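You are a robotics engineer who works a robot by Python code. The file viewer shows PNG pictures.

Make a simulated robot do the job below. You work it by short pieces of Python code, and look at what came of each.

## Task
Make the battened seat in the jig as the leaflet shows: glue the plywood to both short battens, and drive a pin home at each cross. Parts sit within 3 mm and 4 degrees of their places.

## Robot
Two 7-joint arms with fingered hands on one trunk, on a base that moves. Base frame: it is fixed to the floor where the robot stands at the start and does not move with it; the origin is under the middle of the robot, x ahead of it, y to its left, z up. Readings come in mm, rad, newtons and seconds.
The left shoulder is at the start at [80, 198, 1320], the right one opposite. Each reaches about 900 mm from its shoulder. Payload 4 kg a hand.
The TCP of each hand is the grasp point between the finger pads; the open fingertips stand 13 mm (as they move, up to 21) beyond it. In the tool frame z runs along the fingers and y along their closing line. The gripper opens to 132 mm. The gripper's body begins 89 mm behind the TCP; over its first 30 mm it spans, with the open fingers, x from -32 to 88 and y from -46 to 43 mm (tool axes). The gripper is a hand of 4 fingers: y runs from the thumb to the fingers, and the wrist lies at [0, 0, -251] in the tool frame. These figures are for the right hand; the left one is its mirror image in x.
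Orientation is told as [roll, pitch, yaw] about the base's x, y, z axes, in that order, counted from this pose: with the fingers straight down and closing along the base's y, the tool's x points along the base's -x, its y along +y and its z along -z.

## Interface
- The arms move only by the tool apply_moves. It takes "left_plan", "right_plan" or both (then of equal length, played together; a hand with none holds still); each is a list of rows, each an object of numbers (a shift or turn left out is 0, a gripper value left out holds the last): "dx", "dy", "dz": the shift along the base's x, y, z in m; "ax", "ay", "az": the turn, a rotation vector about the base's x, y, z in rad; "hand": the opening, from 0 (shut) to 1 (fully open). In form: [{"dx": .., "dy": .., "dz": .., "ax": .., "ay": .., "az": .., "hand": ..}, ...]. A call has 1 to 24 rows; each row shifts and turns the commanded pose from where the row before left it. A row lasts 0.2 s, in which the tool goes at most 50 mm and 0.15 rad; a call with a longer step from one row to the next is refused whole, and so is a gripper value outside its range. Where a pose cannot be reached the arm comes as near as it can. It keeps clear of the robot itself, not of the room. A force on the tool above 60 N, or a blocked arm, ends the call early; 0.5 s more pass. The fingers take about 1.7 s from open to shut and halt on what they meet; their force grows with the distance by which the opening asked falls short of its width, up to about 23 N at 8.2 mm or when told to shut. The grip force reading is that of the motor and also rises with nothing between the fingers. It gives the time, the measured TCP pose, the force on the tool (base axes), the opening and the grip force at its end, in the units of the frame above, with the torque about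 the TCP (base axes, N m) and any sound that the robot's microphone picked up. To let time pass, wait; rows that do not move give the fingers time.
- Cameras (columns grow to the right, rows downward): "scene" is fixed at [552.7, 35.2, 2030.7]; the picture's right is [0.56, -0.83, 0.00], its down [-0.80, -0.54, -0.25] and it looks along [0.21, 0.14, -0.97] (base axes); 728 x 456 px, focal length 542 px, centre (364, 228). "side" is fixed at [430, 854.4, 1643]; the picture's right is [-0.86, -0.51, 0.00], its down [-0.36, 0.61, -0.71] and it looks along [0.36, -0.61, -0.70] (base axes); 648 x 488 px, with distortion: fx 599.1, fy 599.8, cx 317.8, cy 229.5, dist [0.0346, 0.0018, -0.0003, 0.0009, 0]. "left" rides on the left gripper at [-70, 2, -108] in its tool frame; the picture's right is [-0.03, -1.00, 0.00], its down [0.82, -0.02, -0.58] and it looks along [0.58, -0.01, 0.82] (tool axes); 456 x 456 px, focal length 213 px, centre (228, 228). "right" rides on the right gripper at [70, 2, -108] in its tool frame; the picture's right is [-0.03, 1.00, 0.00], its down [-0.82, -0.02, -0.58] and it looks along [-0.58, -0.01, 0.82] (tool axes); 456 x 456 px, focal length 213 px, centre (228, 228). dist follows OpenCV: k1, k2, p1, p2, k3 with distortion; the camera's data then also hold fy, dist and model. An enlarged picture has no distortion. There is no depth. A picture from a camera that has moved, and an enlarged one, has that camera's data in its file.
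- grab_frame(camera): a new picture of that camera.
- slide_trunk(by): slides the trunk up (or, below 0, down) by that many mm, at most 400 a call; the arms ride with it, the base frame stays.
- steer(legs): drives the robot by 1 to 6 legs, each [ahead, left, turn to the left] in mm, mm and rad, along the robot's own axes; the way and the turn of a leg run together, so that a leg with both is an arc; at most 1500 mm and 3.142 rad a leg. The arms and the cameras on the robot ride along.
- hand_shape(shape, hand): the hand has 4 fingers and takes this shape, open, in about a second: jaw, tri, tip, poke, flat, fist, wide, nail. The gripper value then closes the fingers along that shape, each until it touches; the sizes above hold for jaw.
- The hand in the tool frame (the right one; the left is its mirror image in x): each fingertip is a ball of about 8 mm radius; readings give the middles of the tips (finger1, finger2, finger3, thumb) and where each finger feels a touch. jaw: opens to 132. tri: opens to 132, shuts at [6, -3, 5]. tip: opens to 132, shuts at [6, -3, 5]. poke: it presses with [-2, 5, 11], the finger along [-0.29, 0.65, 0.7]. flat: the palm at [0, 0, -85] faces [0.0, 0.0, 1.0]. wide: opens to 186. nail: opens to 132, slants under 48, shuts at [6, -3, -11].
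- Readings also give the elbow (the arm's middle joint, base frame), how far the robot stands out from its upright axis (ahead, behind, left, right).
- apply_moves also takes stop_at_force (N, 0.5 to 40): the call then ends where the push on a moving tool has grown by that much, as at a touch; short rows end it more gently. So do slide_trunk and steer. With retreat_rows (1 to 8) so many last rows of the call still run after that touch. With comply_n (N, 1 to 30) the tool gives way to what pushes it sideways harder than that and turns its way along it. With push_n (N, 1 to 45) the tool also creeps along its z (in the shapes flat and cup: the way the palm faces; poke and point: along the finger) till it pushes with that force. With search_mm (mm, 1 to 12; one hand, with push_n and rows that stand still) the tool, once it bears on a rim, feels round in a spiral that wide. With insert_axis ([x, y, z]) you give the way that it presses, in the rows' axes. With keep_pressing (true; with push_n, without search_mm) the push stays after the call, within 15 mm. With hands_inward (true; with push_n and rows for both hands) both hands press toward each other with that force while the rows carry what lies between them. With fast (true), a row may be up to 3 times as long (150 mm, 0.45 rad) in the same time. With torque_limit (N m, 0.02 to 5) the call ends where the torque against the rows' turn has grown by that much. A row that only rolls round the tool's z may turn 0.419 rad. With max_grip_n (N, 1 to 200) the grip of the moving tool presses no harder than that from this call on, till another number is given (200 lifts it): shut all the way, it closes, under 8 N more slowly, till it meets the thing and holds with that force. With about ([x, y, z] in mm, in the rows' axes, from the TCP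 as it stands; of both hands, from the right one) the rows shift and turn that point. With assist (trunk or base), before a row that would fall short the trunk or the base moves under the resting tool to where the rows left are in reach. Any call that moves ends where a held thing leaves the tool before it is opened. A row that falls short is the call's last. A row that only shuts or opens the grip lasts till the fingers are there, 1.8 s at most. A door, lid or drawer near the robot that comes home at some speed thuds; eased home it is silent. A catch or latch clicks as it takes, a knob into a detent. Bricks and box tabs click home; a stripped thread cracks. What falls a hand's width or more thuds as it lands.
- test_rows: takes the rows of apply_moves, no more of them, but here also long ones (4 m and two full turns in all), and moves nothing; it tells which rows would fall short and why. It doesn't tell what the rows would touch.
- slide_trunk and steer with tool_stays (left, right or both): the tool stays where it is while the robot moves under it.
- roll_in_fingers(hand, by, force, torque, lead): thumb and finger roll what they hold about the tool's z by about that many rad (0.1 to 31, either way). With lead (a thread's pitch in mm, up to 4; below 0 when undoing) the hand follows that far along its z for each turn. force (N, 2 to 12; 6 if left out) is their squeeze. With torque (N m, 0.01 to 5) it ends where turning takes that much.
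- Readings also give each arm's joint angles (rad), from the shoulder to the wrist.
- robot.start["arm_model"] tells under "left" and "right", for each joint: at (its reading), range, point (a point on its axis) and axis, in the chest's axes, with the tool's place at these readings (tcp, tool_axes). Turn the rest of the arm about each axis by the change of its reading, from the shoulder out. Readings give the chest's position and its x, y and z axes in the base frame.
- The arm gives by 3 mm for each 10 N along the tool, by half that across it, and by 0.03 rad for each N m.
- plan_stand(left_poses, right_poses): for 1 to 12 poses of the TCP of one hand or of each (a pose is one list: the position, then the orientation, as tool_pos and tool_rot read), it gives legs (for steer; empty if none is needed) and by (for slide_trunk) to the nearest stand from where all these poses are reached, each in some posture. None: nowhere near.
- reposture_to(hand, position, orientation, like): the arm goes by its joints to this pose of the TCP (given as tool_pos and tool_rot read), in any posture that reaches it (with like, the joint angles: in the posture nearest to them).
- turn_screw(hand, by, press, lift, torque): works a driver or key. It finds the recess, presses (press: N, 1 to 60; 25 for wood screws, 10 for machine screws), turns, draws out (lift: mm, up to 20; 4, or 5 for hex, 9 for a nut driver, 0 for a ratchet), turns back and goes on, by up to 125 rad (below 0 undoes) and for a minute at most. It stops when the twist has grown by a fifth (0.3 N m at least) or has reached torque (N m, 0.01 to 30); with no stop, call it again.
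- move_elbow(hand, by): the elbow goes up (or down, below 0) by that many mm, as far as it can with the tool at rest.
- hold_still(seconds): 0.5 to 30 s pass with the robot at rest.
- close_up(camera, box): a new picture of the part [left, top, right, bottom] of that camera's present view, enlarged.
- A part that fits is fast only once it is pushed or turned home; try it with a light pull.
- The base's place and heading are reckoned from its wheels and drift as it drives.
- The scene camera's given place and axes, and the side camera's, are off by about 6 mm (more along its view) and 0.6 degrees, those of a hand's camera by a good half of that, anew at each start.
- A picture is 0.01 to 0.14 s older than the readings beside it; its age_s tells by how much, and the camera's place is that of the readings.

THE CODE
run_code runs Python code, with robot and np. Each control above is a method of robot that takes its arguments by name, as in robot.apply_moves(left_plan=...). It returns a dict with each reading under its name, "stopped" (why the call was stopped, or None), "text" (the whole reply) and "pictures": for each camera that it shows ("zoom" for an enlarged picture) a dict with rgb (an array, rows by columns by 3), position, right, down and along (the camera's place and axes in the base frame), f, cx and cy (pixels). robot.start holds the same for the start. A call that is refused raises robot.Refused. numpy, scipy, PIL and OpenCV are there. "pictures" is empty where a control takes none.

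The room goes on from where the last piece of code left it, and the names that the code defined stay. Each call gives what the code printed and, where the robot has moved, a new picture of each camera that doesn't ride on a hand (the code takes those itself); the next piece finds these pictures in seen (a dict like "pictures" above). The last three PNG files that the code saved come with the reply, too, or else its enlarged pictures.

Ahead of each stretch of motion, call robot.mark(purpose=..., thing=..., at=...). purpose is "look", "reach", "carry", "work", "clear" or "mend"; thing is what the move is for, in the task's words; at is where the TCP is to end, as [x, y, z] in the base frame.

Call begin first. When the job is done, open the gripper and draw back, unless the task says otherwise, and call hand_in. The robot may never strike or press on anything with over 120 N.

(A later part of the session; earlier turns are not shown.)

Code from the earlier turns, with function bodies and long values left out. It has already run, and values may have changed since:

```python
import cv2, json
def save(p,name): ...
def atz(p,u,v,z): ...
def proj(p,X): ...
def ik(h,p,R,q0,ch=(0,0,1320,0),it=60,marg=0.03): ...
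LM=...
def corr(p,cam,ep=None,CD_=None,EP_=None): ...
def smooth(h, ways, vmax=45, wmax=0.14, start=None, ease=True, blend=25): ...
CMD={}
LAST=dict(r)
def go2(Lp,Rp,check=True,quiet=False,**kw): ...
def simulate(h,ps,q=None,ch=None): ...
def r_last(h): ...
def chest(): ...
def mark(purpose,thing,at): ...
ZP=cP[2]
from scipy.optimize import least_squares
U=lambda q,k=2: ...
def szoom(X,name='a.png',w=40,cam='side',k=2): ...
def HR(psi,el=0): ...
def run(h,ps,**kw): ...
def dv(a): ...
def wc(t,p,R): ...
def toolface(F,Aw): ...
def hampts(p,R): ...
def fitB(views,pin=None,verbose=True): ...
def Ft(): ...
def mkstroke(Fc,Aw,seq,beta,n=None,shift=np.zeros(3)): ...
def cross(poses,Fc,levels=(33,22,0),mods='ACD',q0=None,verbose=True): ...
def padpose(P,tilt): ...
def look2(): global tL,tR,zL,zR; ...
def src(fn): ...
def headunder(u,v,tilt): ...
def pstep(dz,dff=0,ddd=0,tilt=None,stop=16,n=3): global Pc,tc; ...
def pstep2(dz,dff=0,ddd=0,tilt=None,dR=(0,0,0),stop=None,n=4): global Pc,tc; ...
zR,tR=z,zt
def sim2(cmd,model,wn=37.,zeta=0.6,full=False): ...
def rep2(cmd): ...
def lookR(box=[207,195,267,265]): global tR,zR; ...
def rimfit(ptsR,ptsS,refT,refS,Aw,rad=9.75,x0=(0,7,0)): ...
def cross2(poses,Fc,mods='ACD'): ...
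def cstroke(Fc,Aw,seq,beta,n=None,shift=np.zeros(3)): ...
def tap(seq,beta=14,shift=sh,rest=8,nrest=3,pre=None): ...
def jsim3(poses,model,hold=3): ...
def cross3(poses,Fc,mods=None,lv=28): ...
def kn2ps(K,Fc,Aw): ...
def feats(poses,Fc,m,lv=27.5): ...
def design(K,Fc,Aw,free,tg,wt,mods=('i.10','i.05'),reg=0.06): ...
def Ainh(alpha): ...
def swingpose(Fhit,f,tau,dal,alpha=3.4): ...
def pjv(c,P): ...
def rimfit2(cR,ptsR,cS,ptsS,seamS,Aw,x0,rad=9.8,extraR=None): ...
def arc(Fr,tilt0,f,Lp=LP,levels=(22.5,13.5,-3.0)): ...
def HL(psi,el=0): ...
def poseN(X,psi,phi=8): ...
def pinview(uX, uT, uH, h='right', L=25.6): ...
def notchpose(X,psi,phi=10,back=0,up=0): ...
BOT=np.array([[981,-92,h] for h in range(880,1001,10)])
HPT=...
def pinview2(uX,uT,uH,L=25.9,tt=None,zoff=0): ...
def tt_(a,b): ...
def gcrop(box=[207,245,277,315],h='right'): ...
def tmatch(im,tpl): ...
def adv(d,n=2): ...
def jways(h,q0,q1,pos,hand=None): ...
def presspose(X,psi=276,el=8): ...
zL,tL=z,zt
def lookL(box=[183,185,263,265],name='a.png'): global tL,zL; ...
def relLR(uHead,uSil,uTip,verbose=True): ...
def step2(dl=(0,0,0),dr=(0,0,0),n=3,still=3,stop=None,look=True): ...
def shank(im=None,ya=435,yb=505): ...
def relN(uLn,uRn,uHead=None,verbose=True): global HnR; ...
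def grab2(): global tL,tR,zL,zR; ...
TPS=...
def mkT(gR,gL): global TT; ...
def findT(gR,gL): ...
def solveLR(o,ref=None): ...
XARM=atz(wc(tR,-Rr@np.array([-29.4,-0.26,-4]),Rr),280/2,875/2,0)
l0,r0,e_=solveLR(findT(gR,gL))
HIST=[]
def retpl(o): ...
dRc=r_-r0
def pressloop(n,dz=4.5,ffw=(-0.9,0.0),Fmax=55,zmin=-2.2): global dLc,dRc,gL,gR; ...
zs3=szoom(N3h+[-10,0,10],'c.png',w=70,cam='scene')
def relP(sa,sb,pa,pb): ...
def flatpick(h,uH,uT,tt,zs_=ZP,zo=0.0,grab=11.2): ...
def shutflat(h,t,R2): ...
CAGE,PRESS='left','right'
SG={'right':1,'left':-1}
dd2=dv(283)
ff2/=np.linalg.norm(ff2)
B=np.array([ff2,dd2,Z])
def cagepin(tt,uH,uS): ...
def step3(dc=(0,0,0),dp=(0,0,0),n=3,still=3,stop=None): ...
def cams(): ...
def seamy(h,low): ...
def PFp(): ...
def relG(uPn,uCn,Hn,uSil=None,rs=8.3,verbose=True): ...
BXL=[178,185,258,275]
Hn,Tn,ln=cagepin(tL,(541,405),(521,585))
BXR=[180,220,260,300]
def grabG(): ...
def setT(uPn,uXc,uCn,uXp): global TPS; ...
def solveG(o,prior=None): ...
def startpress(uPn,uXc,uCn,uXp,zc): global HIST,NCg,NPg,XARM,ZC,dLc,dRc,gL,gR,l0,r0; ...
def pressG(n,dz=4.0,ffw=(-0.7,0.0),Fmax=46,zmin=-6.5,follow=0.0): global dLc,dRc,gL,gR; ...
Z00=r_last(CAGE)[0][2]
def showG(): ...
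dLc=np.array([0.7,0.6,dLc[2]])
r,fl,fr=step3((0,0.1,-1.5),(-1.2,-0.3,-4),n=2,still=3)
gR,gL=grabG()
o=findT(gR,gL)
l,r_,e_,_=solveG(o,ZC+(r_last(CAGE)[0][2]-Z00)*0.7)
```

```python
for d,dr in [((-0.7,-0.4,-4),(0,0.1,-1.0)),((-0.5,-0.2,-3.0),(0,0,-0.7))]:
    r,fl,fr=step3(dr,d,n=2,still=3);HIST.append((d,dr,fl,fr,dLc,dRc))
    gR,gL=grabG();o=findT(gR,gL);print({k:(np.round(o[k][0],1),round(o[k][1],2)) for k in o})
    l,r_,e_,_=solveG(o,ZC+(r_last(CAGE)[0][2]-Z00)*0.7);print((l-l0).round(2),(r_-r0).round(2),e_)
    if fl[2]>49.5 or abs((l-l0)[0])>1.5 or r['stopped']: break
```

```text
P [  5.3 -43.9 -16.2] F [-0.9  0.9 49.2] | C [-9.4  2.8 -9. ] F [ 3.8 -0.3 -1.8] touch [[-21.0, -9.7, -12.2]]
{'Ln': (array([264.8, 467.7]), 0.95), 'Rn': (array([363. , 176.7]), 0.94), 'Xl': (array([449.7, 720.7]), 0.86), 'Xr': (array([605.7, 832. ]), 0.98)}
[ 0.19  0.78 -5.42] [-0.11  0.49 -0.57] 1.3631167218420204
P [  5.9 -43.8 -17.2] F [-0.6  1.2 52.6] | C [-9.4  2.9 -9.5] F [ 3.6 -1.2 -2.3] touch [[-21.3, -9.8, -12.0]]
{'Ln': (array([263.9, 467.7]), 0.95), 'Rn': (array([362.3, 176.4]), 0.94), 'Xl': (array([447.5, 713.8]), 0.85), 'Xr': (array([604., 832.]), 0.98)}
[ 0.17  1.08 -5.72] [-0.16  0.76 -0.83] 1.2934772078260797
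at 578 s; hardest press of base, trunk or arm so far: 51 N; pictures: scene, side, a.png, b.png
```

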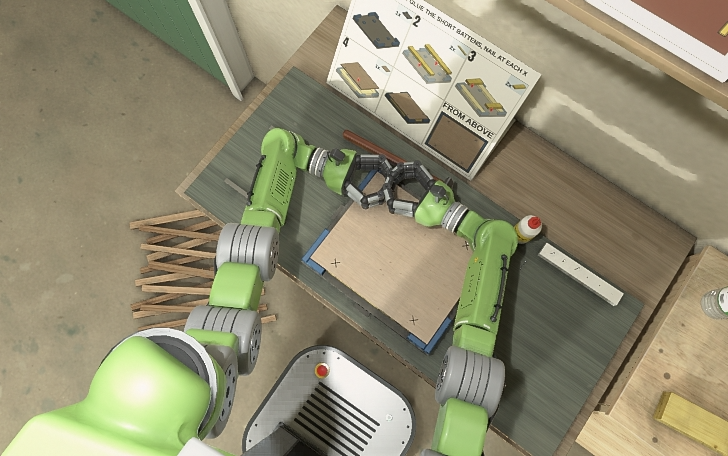

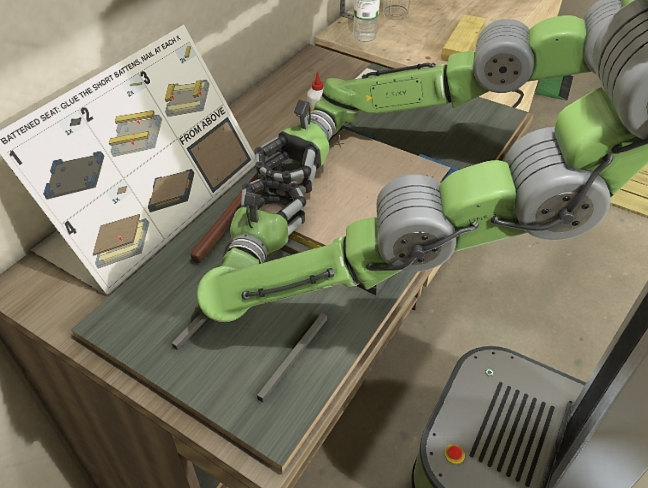

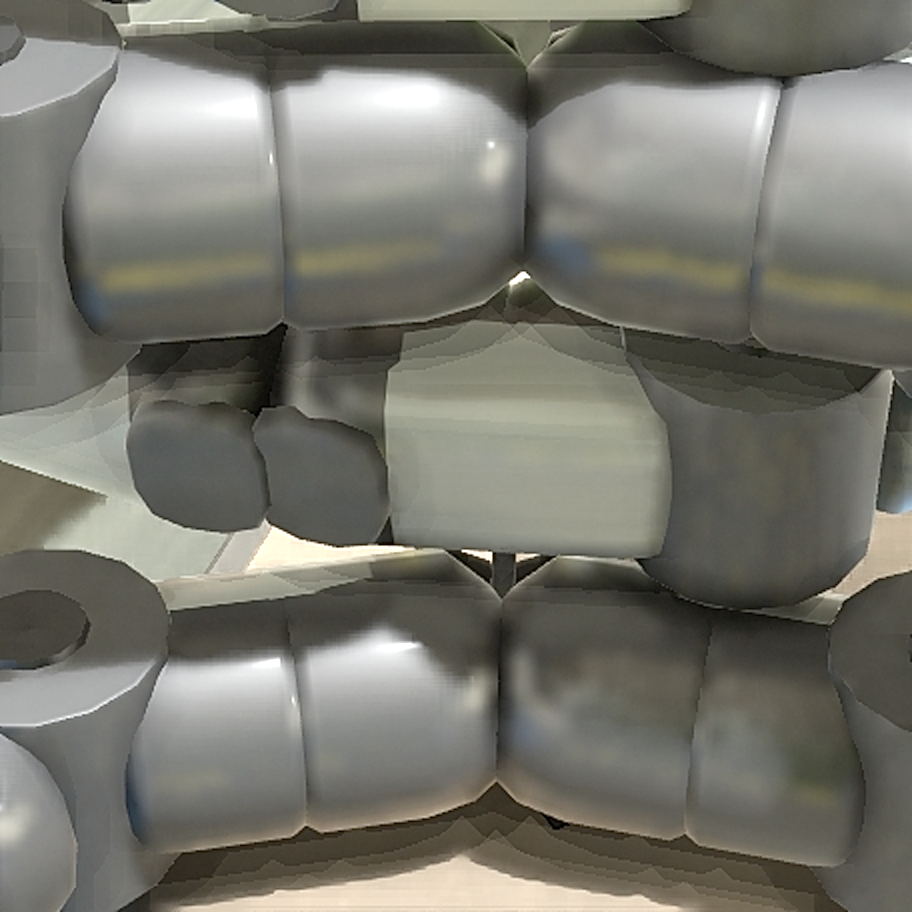

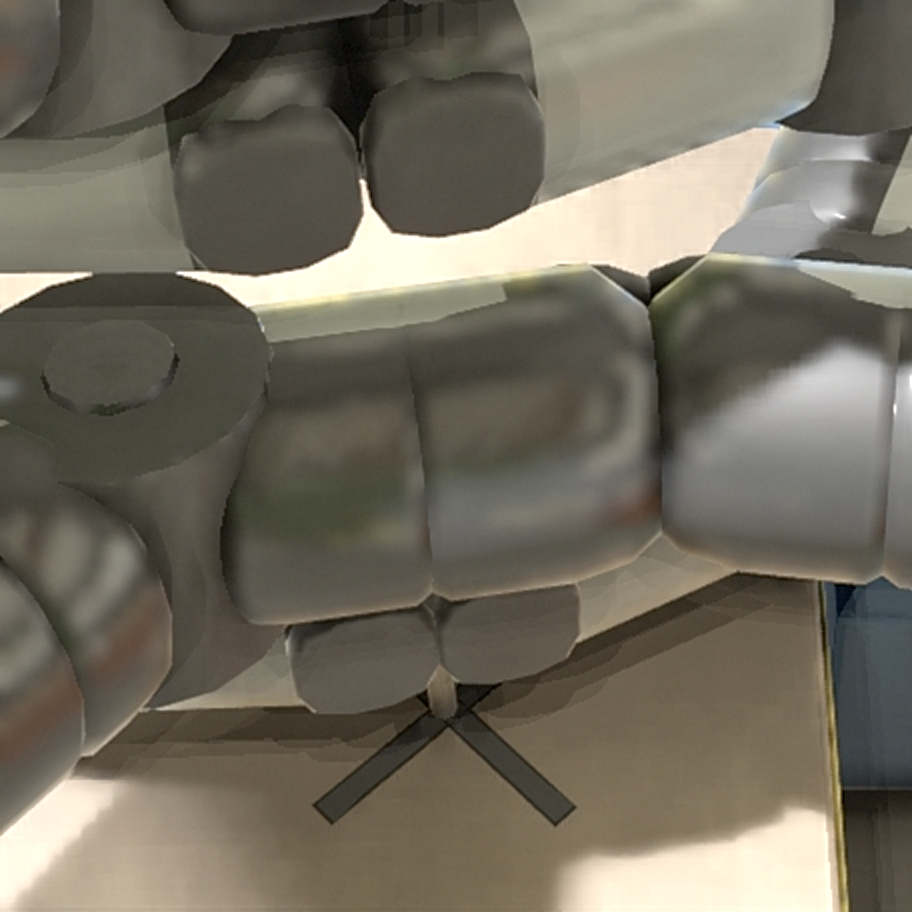

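```python
import linecache
ks=sorted([k for k in linecache.cache if k.startswith('code')],key=lambda k:int(k[4:]))
print(ks[-1])
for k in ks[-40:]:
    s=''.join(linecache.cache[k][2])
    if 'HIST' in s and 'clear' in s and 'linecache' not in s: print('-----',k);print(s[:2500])
print(np.sum([h[0] for h in HIST],0))
```

```text
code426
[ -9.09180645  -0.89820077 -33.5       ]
at 578 s; hardest press of base, trunk or arm so far: 51 N; pictures: none, as the robot has not moved
```

```python
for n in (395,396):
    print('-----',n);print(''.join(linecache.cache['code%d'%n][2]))
print(B, LAST['left_fingertips'],LAST['right_fingertips'])
for h in('left','right'): print(h,(B@(r_last(h)[0]-CMD[h][0])).round(1))
```

```text
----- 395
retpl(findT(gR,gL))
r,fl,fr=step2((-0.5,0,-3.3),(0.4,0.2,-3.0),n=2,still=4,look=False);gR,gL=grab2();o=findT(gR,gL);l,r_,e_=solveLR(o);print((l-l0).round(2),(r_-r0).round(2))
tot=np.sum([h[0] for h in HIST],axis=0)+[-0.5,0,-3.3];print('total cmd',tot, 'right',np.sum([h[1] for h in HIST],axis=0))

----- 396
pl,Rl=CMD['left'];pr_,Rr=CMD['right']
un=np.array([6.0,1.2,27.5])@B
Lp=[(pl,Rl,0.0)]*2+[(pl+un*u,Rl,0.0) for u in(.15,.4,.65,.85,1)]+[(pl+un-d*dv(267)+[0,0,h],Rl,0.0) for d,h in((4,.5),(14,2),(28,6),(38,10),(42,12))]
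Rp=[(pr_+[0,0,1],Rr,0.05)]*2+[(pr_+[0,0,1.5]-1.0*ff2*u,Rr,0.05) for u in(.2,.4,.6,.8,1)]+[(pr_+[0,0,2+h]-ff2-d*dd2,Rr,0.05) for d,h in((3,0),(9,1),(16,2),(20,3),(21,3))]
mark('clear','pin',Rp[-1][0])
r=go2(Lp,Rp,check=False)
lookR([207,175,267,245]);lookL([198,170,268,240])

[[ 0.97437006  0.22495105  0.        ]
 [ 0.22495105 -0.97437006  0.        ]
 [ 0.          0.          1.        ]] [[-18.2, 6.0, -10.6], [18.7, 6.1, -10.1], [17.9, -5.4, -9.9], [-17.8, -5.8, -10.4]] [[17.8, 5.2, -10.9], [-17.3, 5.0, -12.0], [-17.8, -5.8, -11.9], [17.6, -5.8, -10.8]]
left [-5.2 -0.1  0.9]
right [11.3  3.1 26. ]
at 578 s; hardest press of base, trunk or arm so far: 51 N; pictures: none, as the robot has not moved
```

```python
zs=szoom(np.array([935,-125,880.]),'a.png',w=150,cam='scene')
print(HPT.round().tolist())
print(BOT.shape,BOT.min(0),BOT.max(0))
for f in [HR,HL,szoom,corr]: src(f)
print(robot.start['arm_model']['left'])
```

```text
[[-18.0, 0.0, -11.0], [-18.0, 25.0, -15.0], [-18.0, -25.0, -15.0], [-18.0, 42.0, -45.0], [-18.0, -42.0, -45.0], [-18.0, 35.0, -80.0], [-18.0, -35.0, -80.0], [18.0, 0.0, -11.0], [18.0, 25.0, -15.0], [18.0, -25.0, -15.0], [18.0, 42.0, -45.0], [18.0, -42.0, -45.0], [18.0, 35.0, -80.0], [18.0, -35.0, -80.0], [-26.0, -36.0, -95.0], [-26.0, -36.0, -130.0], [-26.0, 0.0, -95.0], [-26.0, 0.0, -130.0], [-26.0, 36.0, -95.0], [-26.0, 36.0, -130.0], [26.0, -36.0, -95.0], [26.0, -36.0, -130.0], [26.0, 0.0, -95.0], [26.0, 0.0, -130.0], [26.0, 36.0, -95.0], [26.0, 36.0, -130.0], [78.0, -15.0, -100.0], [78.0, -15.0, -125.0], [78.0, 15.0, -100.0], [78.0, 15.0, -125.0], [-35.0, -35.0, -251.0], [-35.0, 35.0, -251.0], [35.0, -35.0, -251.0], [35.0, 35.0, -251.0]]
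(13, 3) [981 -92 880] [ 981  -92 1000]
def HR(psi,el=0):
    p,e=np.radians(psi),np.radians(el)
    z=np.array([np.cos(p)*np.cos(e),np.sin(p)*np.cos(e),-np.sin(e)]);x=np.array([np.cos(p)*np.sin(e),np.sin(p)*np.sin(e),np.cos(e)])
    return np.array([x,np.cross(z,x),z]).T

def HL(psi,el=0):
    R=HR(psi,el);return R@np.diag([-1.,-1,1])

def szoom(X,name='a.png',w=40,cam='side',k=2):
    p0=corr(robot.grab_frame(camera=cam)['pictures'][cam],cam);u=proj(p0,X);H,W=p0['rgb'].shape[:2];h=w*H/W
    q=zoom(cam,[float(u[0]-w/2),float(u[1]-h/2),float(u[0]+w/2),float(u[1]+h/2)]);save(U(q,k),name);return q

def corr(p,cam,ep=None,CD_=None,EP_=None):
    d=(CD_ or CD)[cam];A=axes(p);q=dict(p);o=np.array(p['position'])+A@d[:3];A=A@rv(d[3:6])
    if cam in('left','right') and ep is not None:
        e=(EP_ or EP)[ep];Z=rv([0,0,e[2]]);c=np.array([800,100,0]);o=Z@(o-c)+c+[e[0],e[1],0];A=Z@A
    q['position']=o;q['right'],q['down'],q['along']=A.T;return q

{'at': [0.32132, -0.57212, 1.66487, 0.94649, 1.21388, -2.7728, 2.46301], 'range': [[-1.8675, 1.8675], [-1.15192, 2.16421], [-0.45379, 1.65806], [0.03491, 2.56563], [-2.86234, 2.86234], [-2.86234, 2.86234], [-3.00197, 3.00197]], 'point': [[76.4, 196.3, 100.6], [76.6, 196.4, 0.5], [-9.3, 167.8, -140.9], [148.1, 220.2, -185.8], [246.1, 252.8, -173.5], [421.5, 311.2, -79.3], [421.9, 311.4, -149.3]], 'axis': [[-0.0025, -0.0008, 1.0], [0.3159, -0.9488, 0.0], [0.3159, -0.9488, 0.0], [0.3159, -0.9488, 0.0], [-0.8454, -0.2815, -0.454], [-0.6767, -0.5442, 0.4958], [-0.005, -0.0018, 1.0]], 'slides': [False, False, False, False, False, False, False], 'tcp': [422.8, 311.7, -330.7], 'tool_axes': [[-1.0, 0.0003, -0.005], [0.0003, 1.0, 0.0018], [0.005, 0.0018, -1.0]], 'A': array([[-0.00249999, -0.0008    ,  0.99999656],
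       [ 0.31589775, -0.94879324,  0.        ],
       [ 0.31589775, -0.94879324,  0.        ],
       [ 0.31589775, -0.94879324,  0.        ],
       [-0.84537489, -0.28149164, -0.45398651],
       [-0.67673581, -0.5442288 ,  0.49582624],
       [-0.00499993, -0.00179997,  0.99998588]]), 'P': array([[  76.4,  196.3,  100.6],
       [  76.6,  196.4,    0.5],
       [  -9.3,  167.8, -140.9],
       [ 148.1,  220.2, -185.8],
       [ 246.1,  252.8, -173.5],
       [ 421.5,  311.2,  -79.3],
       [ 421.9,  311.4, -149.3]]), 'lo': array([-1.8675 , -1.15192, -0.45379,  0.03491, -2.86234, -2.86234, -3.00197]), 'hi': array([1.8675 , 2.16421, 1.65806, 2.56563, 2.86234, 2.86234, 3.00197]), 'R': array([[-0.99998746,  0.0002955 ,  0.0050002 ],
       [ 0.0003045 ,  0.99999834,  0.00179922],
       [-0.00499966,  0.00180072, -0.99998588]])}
at 578 s; hardest press of base, trunk or arm so far: 51 N; pictures: a.png
```

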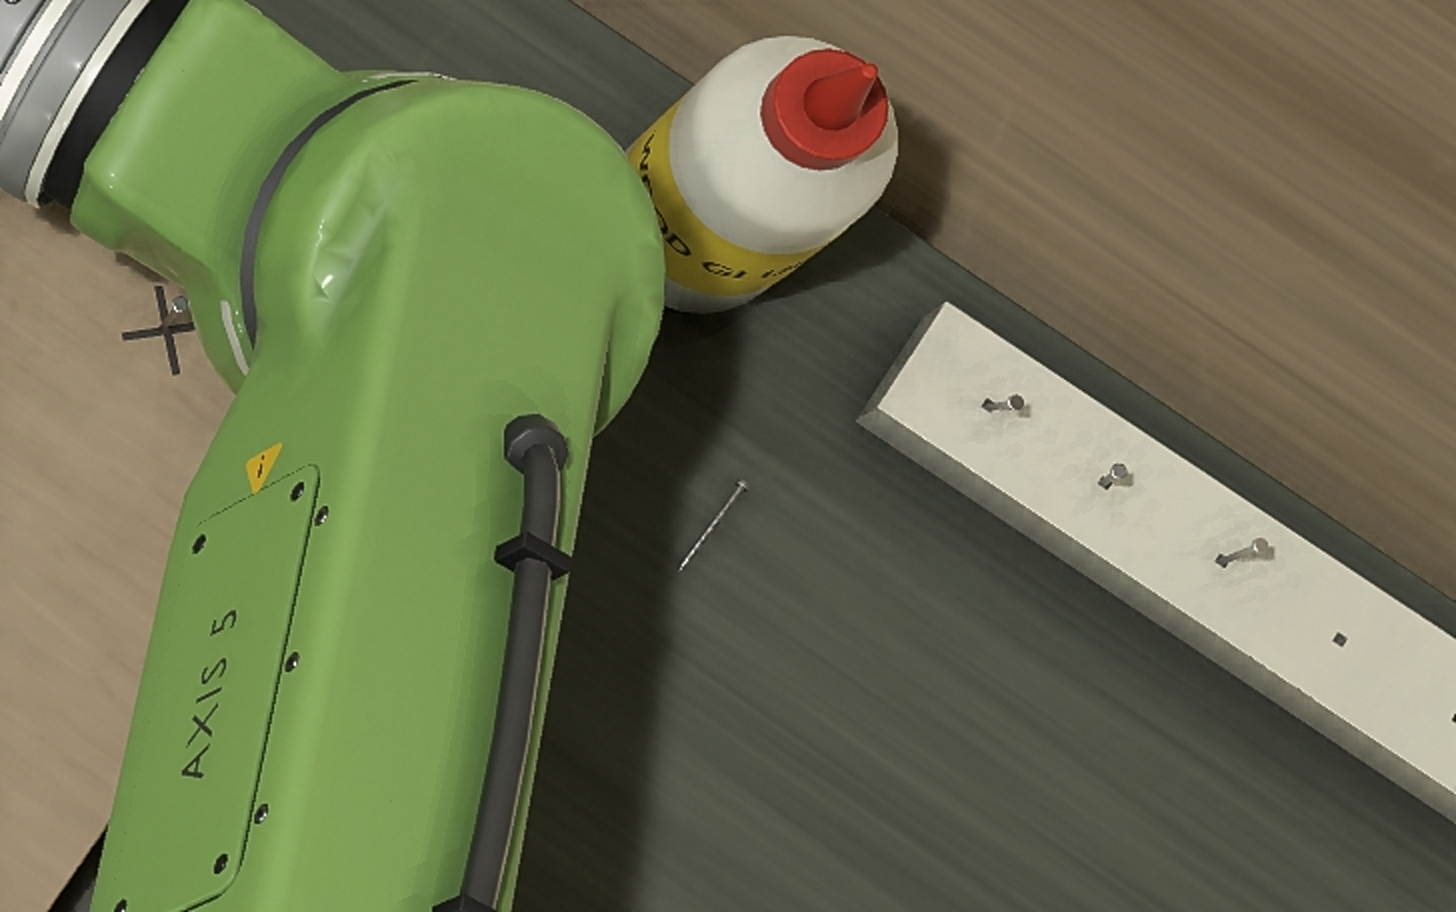

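```python
c1=corr(zs,'scene')
P2h=atz(c1,741/2,487/2,872.2);P2t=atz(c1,681/2,570/2,871);print(P2h.round(1),P2t.round(1),np.linalg.norm(P2h-P2t))
print('nozzle',atz(c1,871/2,70/2,1000).round(1),'cap',atz(c1,825/2,105/2,978).round(1))
for uv in((989,405),(1106,483),(1222,560),(1340,639)): print(atz(c1,uv[0]/2,uv[1]/2,885.5).round(1))
print('block corner',atz(c1,860/2,419/2,870.5).round(1))
u2=(P2h-P2t)*[1,1,0];u2/=np.linalg.norm(u2);hd2=np.degrees(np.arctan2(u2[1],u2[0]));print(hd2)
cg=P2h-11.2*u2;cg[2]=870.8
ch=chest()
for name,R,s in(('fwd',HR(hd2,90),-18),('rev far pair',HR(hd2+180,90),-18),('rev cam pair',HR(hd2+180,90),18)):
    p=cg-R@[s,0,0];W=p+HPT@R.T
    print(name,p.round(1),'bottle in tool',(R.T@(np.array([981,-92,950])-p)).round())
    for sd in([-0.6,0.19,0.78,0.93,0.96,-2.46,-0.2],[-0.6,0.19,0.78,0.93,0.96,-2.46,2.5],[-0.6,0.19,0.78,0.93,0.96,-2.46,-2.5]):
        q,e1,e2=ik('right',p,R,sd,ch);print('   ',q.round(2),round(e1,1),round(e2,3))
print(LAST['right_joint angles'],LAST['left_joint angles'])
```

```text
[ 933.1 -132.   872.2] [ 909.5 -130.5  871. ] 23.654726761039615
nozzle [ 980.9  -92.2 1000. ] cap [978.1 -90.7 978. ]
[ 976.  -166.4  885.5]
[ 975.2 -196.6  885.5]
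[ 974.5 -226.2  885.5]
[ 973.6 -256.3  885.5]
block corner [ 962.3 -146.6  870.5]
-3.494376821696145
fwd [ 939.9 -132.4  870.8] bottle in tool [ 39. -43. -79.]
    [-0.18  0.72 -0.23  1.51  1.27 -2.83 -2.97] 74.9 0.232
    [-0.1   0.47  0.49  0.76  0.74 -2.14  2.48] 0.0 0.0
    [-0.18  0.73 -0.27  1.55  1.27 -2.83 -2.97] 75.4 0.228
rev far pair [ 903.9 -130.2  870.8] bottle in tool [-75.  43. -79.]
    [-0.11  0.3   0.56  0.95  0.83 -2.28 -0.56] 0.0 0.0
    [-0.11  0.47  0.15  1.25  0.92 -2.41 -0.47] 0.0 0.0
    [-0.11  0.2   0.89  0.61  0.72 -2.11 -0.66] 0.0 0.0
rev cam pair [ 939.9 -132.4  870.8] bottle in tool [-39.  43. -79.]
    [-0.1   0.49  0.42  0.83  0.76 -2.17 -0.64] 0.0 0.0
    [-0.1   0.63  0.08  1.09  0.82 -2.26 -0.58] 0.0 0.0
    [-0.1   0.41  0.73  0.51  0.67 -2.02 -0.72] 0.0 0.0
[-0.29, 0.435, 0.602, 0.22, 1.946, -1.461, 0.134] [0.485, 0.401, 0.527, 0.215, 2.286, -2.279, 0.384]
at 578 s; hardest press of base, trunk or arm so far: 51 N; pictures: none, as the robot has not moved
```

```python
save(U(zs3),'a.png');print(zs3['cx'],zs3['f'])
c3=corr(zs3,'scene')
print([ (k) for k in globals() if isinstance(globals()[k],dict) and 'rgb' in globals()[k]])
print(LM)
```

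```text
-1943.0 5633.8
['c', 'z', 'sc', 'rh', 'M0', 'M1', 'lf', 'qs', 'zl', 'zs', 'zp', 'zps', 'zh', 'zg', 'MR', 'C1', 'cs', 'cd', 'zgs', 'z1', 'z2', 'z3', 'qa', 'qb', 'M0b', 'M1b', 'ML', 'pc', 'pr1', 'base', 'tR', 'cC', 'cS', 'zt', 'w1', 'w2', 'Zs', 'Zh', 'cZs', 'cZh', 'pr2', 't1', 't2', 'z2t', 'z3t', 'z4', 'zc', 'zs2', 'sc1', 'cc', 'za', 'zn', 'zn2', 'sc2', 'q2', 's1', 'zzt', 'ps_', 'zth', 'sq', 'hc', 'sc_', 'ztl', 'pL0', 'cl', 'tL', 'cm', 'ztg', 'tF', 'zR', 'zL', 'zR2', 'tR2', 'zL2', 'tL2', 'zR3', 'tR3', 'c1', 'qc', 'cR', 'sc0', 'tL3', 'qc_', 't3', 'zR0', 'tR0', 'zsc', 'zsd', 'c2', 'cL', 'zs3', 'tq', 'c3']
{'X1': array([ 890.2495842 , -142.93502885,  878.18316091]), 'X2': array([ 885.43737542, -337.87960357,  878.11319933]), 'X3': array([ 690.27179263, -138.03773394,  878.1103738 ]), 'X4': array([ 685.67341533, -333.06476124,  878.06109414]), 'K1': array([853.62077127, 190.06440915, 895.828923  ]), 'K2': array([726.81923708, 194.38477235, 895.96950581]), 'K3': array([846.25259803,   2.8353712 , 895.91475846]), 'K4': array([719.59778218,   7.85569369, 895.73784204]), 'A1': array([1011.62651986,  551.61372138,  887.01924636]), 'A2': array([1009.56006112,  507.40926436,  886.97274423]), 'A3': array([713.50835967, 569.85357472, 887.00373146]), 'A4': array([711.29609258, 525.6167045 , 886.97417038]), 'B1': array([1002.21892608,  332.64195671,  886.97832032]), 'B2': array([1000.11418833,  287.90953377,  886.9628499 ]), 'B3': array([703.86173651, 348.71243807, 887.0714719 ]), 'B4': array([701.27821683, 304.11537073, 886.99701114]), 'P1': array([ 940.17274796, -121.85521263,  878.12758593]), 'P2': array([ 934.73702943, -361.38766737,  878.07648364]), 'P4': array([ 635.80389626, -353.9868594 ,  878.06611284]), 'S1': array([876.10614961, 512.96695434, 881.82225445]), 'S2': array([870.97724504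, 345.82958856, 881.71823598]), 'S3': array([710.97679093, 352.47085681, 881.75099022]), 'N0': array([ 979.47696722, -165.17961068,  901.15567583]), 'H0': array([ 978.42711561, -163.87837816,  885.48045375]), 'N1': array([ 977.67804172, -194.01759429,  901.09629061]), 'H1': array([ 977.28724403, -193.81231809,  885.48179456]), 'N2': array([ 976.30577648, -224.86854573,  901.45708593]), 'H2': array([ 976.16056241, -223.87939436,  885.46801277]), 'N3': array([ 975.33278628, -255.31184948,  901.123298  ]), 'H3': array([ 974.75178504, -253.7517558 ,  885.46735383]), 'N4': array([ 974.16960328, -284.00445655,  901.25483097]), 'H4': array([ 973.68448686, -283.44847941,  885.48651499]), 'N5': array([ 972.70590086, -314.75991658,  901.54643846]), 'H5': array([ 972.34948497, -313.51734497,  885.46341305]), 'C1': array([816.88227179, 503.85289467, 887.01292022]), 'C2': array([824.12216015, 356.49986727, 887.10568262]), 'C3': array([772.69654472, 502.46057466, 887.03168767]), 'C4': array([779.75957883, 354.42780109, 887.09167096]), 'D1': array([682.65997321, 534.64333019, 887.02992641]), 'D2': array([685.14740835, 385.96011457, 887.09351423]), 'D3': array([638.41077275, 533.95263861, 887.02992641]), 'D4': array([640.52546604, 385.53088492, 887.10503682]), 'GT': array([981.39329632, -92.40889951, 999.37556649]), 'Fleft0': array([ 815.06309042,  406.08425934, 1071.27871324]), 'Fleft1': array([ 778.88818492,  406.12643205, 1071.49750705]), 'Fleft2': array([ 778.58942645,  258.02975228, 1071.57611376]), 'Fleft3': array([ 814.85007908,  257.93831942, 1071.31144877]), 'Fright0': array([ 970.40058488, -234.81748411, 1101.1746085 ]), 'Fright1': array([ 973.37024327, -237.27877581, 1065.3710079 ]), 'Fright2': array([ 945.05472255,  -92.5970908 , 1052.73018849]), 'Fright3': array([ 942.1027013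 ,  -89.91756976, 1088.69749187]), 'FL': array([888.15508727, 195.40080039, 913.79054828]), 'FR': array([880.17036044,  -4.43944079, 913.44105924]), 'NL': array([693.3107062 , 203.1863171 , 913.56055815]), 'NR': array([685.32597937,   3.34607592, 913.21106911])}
at 578 s; hardest press of base, trunk or arm so far: 51 N; pictures: a.png
```

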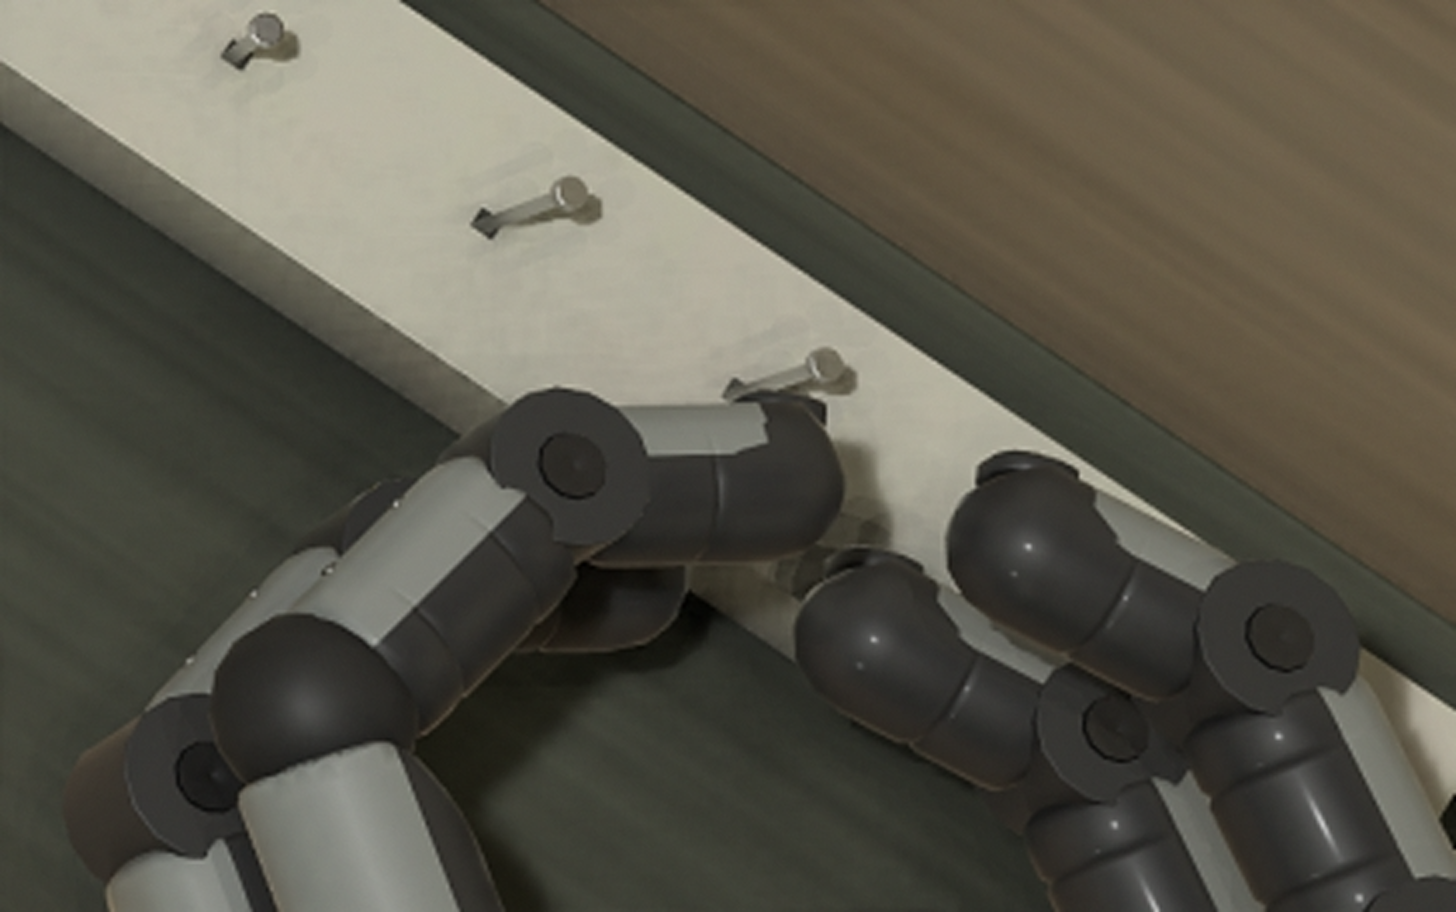

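```python
out=[]
for k,v in list(globals().items()):
    if isinstance(v,dict) and 'rgb' in v and 'position' in v and np.linalg.norm(np.array(v['position'])-[552.7,35.2,2030.7])<30:
        u=proj(v,np.array([900,-65,905.]));H,W=v['rgb'].shape[:2]
        if 20<u[0]<W-20 and 20<u[1]<H-20: out.append((k,round(v['f']),np.round(u)))
print(out)
ims=[]
for k,f_,u in out[:12]:
    v=globals()[k];s=f_/1150*70
    M_=np.array([[200/s,0,200-u[0]*200/s],[0,200/s,200-u[1]*200/s]]);im=cv2.warpAffine(v['rgb'],M_,(400,400),flags=cv2.INTER_CUBIC);cv2.putText(im,k,(5,20),0,.7,(255,0,0),2);ims.append(im)
while len(ims)%4: ims.append(np.zeros((400,400,3),np.uint8))
save(np.vstack([np.hstack(ims[i:i+4]) for i in range(0,len(ims),4)]),'a.png')
```

```text
[('M0', 3254, array([1952., 1185.])), ('zs', 2631, array([223., 223.])), ('M0b', 3254, array([1262.,  705.])), ('pc', 542, array([495., 254.])), ('cZs', 3298, array([121., 420.])), ('ps_', 542, array([495., 258.])), ('c1', 2631, array([222., 206.])), ('sc0', 542, array([495., 254.])), ('zsc', 5641, array([579., 372.]))]
at 578 s; hardest press of base, trunk or arm so far: 51 N; pictures: a.png
```

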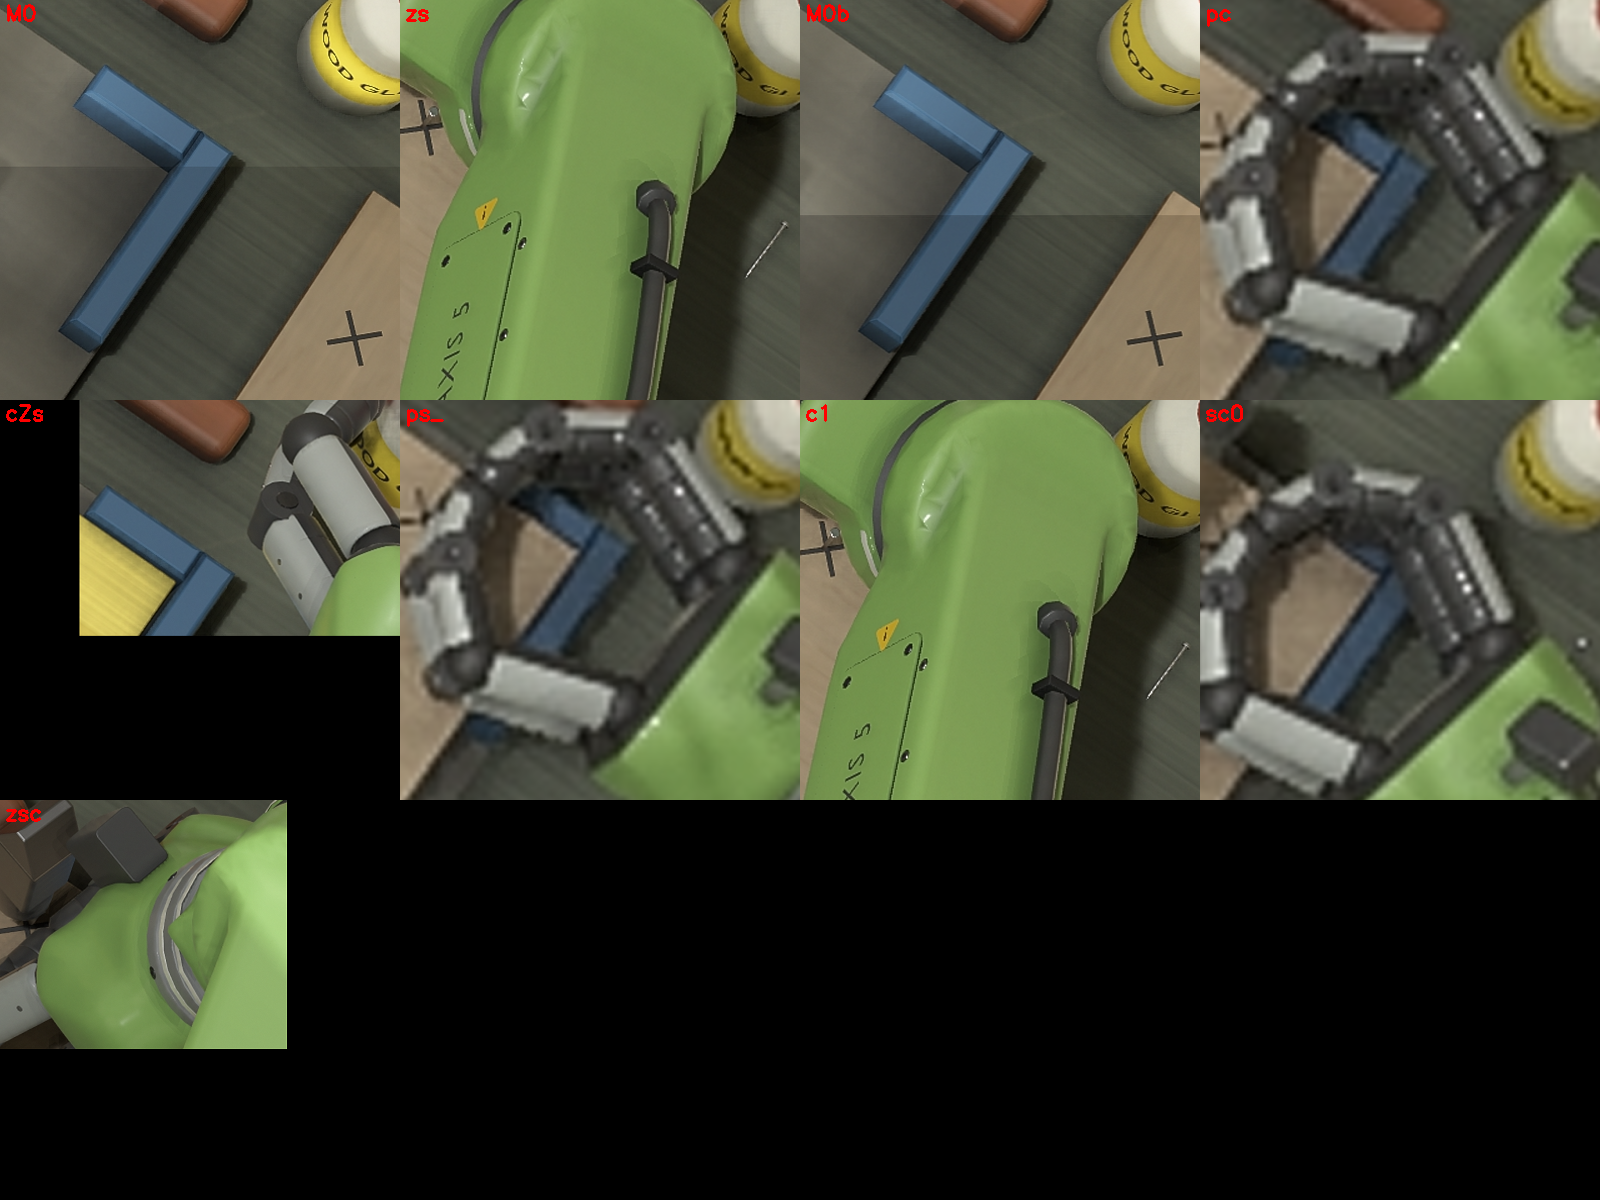

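```python
pl,Rl=CMD['left'];pr_,Rr=CMD['right']
un=np.array([8.3,1.2,28.0])@B
Rp=[(pr_,Rr,0.0)]*2+[(pr_+un*u,Rr,0.0) for u in(.15,.4,.65,.85,1)]+[(pr_+un-d*dv(90)+[-x,0,h],Rr,0.0) for d,h,x in((4,.5,0),(14,2.5,0),(27,8,1),(38,16,2),(43,21,3))]
Lp=[(pl+[0,0,1]+0.6*ff2,Rl,0.05)]*2+[(pl+[0,0,1.5]+(0.6+0.3*u)*ff2,Rl,0.05) for u in(.2,.4,.6,.8,1)]+[(pl+[0,0,2+h]+0.9*ff2-d*dd2,Rl,0.05) for d,h in((3,0),(9,1),(16,2),(20,3),(21,3))]
mark('clear','pin',Rp[-1][0])
r=go2(Lp,Rp,check=False)
lookL([188,175,258,255],'a.png');lookR([185,150,275,250])
```

```text
t 581.1 stopped: None
  left [887.7, 213.4, 945.0] [-165.2  -89.8   88.2] F [-0.4, -0.4, 1.1] T [-0.02, 0.02, 0.03] gap 6.9 grip 0.1 q [0.527, 0.426, 0.527, 0.188, 2.316, -2.349, 0.426]
  right [897.7, 167.3, 977.8] [ -0.7  81.6 -90.9] F [0.0, -0.3, -0.4] T [0.01, -0.02, 0.0] gap 0.1 grip 11.1 q [-0.206, 0.243, 0.829, 0.29, 1.941, -1.585, 0.288]
  >> left joints allow a turn about the tool's z of: [3.491, -2.618] | right joints allow a turn about the tool's z of: [2.793, -3.491] | hardest press of base, trunk or arm so far: 51 N | stops so far: 2
   left read-cmd [-1.4  1.2  0.2] meanF None touch None
   right read-cmd [ 2.9 -1.2 -0.6] meanF None touch None
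at 581 s; hardest press of base, trunk or arm so far: 51 N; pictures: scene, side, a.png, b.png
```

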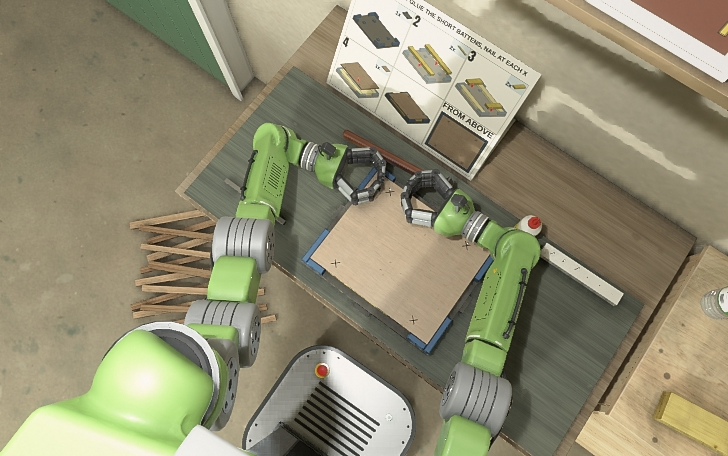

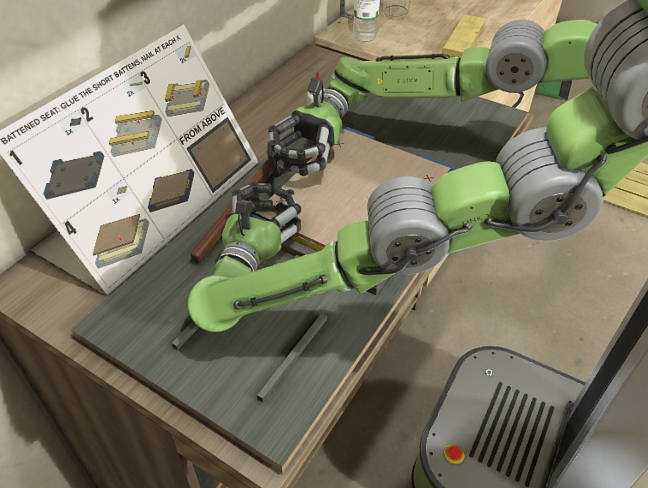

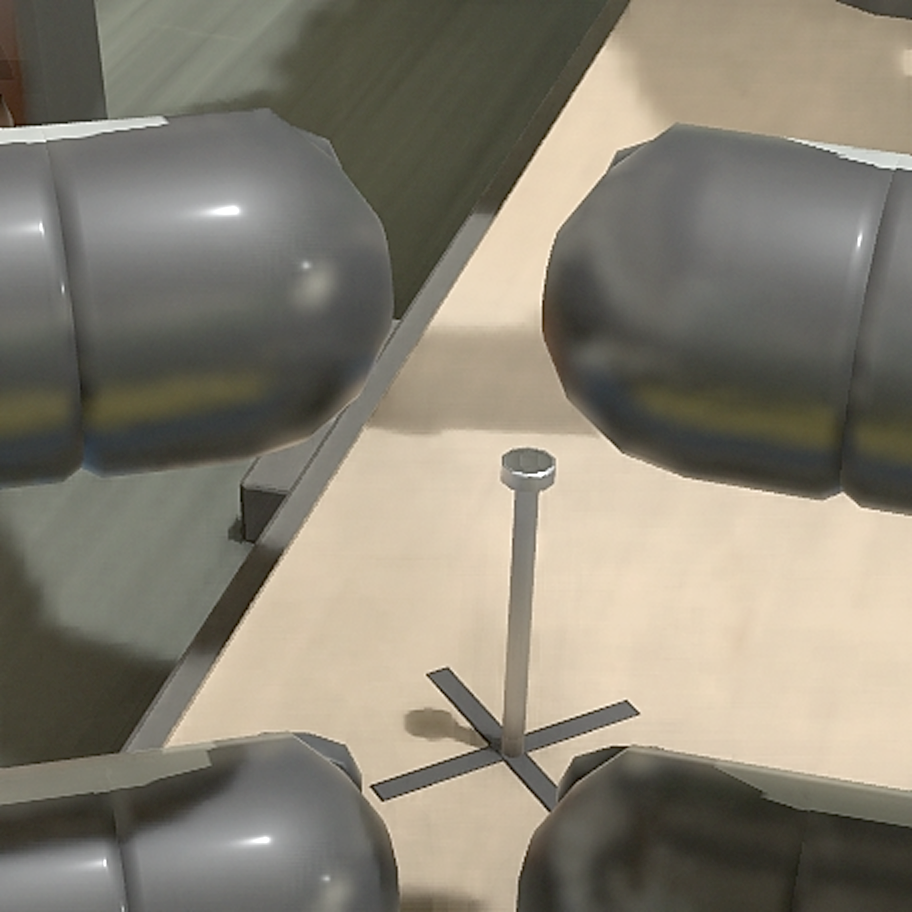

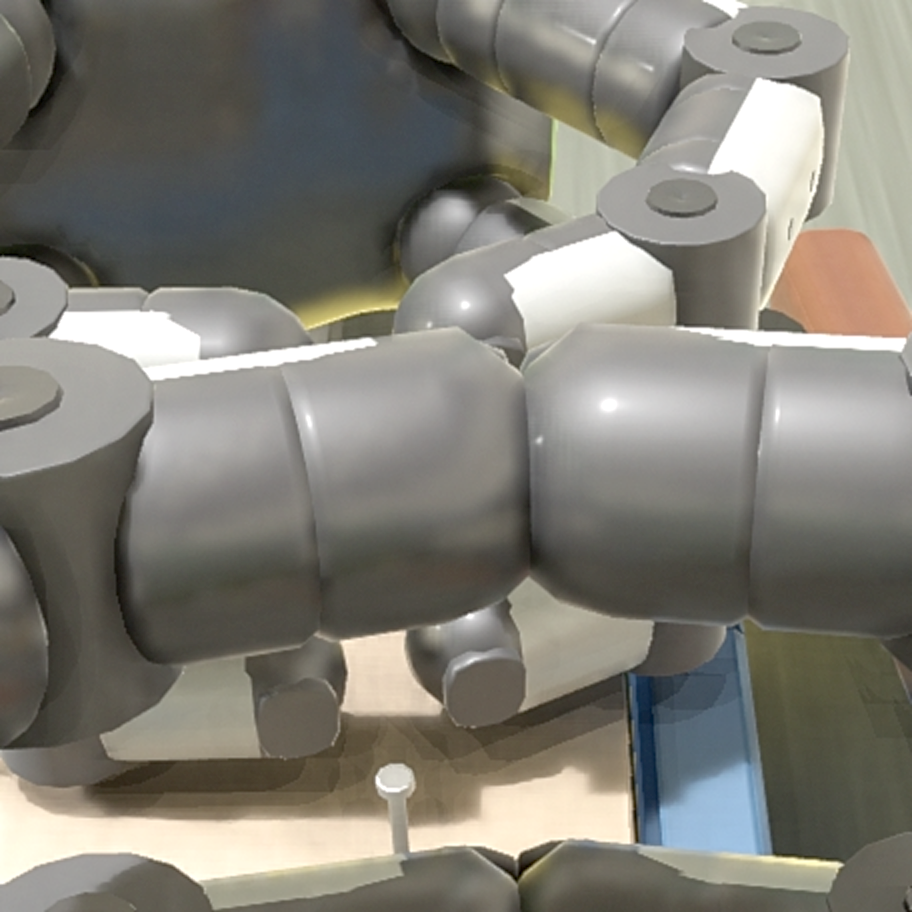

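```python
cL=wc(tL,*r_last('left'));Xb=atz(cL,513/2,757/2,ZP)
for h_ in(21.5,22.5,23.5): print(h_,(B@(atz(cL,528/2,460/2,ZP+h_)-Xb)).round(2))
ch=chest();pr_,Rr=CMD['right'];q0=np.array(LAST['right_joint angles'])
Rk=HR(hd2+180,90);pk=cg-Rk@[-18,0,0]+[0,0,0];pk[2]=870.5+14
q1,e1,_=ik('right',pk+[0,0,30],Rk,[-0.11,0.3,0.56,0.95,0.83,-2.28,-0.56],ch)
pos=[(888,125,990),(880,70,1000),(878,10,1003),(882,-50,1000),(890,-100,985),(899,-128,955),pk+[0,-1,30]]
wR=jways('right',q0,q1,pos,0.09);wR[-1]=(pk+[0,-1,30],Rk,0.09);wR.append((pk,Rk,0.09,15))
Rp=smooth('right',wR,vmax=42);Q,E,M=simulate('right',Rp);print(len(Rp),Q[-1].round(2),E.max().round(1),M.min().round())
PINS=np.array([[879.2,-5,936],[887.2,194.4,936]])
for (p,R,_),q in list(zip(Rp,Q)):
    W=p+HPT@R.T;print(p.round(),'low',W[:,2].min().round(),'bottle',np.linalg.norm(W[:,None]-BOT[None],axis=2).min().round(),'pins',np.linalg.norm(W[:,None]-PINS[None],axis=2).min().round(),'wrist',(p-251*R[:,2]).round())
```

```text
21.5 [-0.28  2.81 21.5 ]
22.5 [-0.23  1.2  22.5 ]
23.5 [-0.18 -0.42 23.5 ]
18 [-0.11  0.24  0.67  0.92  0.86 -2.33 -0.53] 0.0 150.0
[891. 157. 981.] low 964.0 bottle 48.0 pins 53.0 wrist [ 896.  -90. 1024.]
[889. 140. 986.] low 968.0 bottle 43.0 pins 53.0 wrist [ 904. -103. 1045.]
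[888. 122. 990.] low 972.0 bottle 59.0 pins 57.0 wrist [ 910. -116. 1068.]
[884.  99. 995.] low 977.0 bottle 85.0 pins 61.0 wrist [ 913. -131. 1091.]
[881.  75. 999.] low 982.0 bottle 85.0 pins 60.0 wrist [ 915. -146. 1113.]
[ 879.   49. 1001.] low 985.0 bottle 86.0 pins 55.0 wrist [ 916. -160. 1135.]
[ 878.   22. 1002.] low 988.0 bottle 88.0 pins 53.0 wrist [ 917. -174. 1155.]
[ 879.   -6. 1002.] low 990.0 bottle 86.0 pins 64.0 wrist [ 917. -186. 1173.]
[ 881.  -34. 1001.] low 992.0 bottle 88.0 pins 79.0 wrist [ 917. -196. 1189.]
[884. -60. 997.] low 991.0 bottle 78.0 pins 95.0 wrist [ 917. -202. 1201.]
[888. -85. 990.] low 988.0 bottle 68.0 pins 102.0 wrist [ 916. -204. 1208.]
[ 892. -105.  979.] low 981.0 bottle 63.0 pins 105.0 wrist [ 915. -201. 1210.]
[ 896. -120.  964.] low 970.0 bottle 57.0 pins 105.0 wrist [ 913. -189. 1205.]
[ 900. -129.  946.] low 955.0 bottle 55.0 pins 104.0 wrist [ 910. -171. 1193.]
[ 903. -130.  924.] low 935.0 bottle 53.0 pins 92.0 wrist [ 906. -143. 1175.]
[ 904. -131.  906.] low 917.0 bottle 49.0 pins 85.0 wrist [ 904. -131. 1157.]
[ 904. -130.  892.] low 903.0 bottle 49.0 pins 83.0 wrist [ 904. -130. 1143.]
[ 904. -130.  884.] low 896.0 bottle 49.0 pins 83.0 wrist [ 904. -130. 1136.]
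at 581 s; hardest press of base, trunk or arm so far: 51 N; pictures: none, as the robot has not moved
```

```python
mark('reach','pin',pk)
r=run('right',Rp[:14]);
r=run('right',Rp[14:],stop_at_force=5) if not r['stopped'] else r
lookR([177,180,297,300]);zs=szoom(np.array([905,-90,900.]),'a.png',w=110,cam='side')
```

```text
t 584.3 stopped: None
  right [906.0, -127.8, 945.1] [ 9.3  3.6 -8.6] F [0.0, -0.1, -0.6] T [-0.02, 0.0, 0.0] gap 9.9 grip 0.0 q [-0.028, 0.202, 0.963, 0.724, 1.143, -2.468, -0.361]
  >> right joints allow a turn about the tool's z of: [3.665, -2.967] | hardest press of base, trunk or arm so far: 51 N | stops so far: 2
 tips [[18.9, 13.0, -10.9], [-18.2, 13.6, -11.9], [-17.9, -12.3, -10.8], [17.8, -13.6, -10.8]] touch None meanF None
t 587.1 stopped: None
  right [909.9, -128.7, 882.7] [ 0.2 -0.3 -4. ] F [-0.4, -0.5, -0.6] T [-0.02, 0.02, 0.01] gap 9.9 grip 0.1 q [-0.108, 0.213, 0.745, 0.848, 0.817, -2.258, -0.574]
  >> right joints allow a turn about the tool's z of: [3.84, -2.443] | hardest press of base, trunk or arm so far: 51 N | stops so far: 2
 tips [[18.9, 13.0, -10.9], [-18.2, 13.6, -11.9], [-17.9, -12.3, -10.8], [17.8, -13.6, -10.8]] touch None meanF None
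at 587 s; hardest press of base, trunk or arm so far: 51 N; pictures: scene, side, b.png, a.png
```

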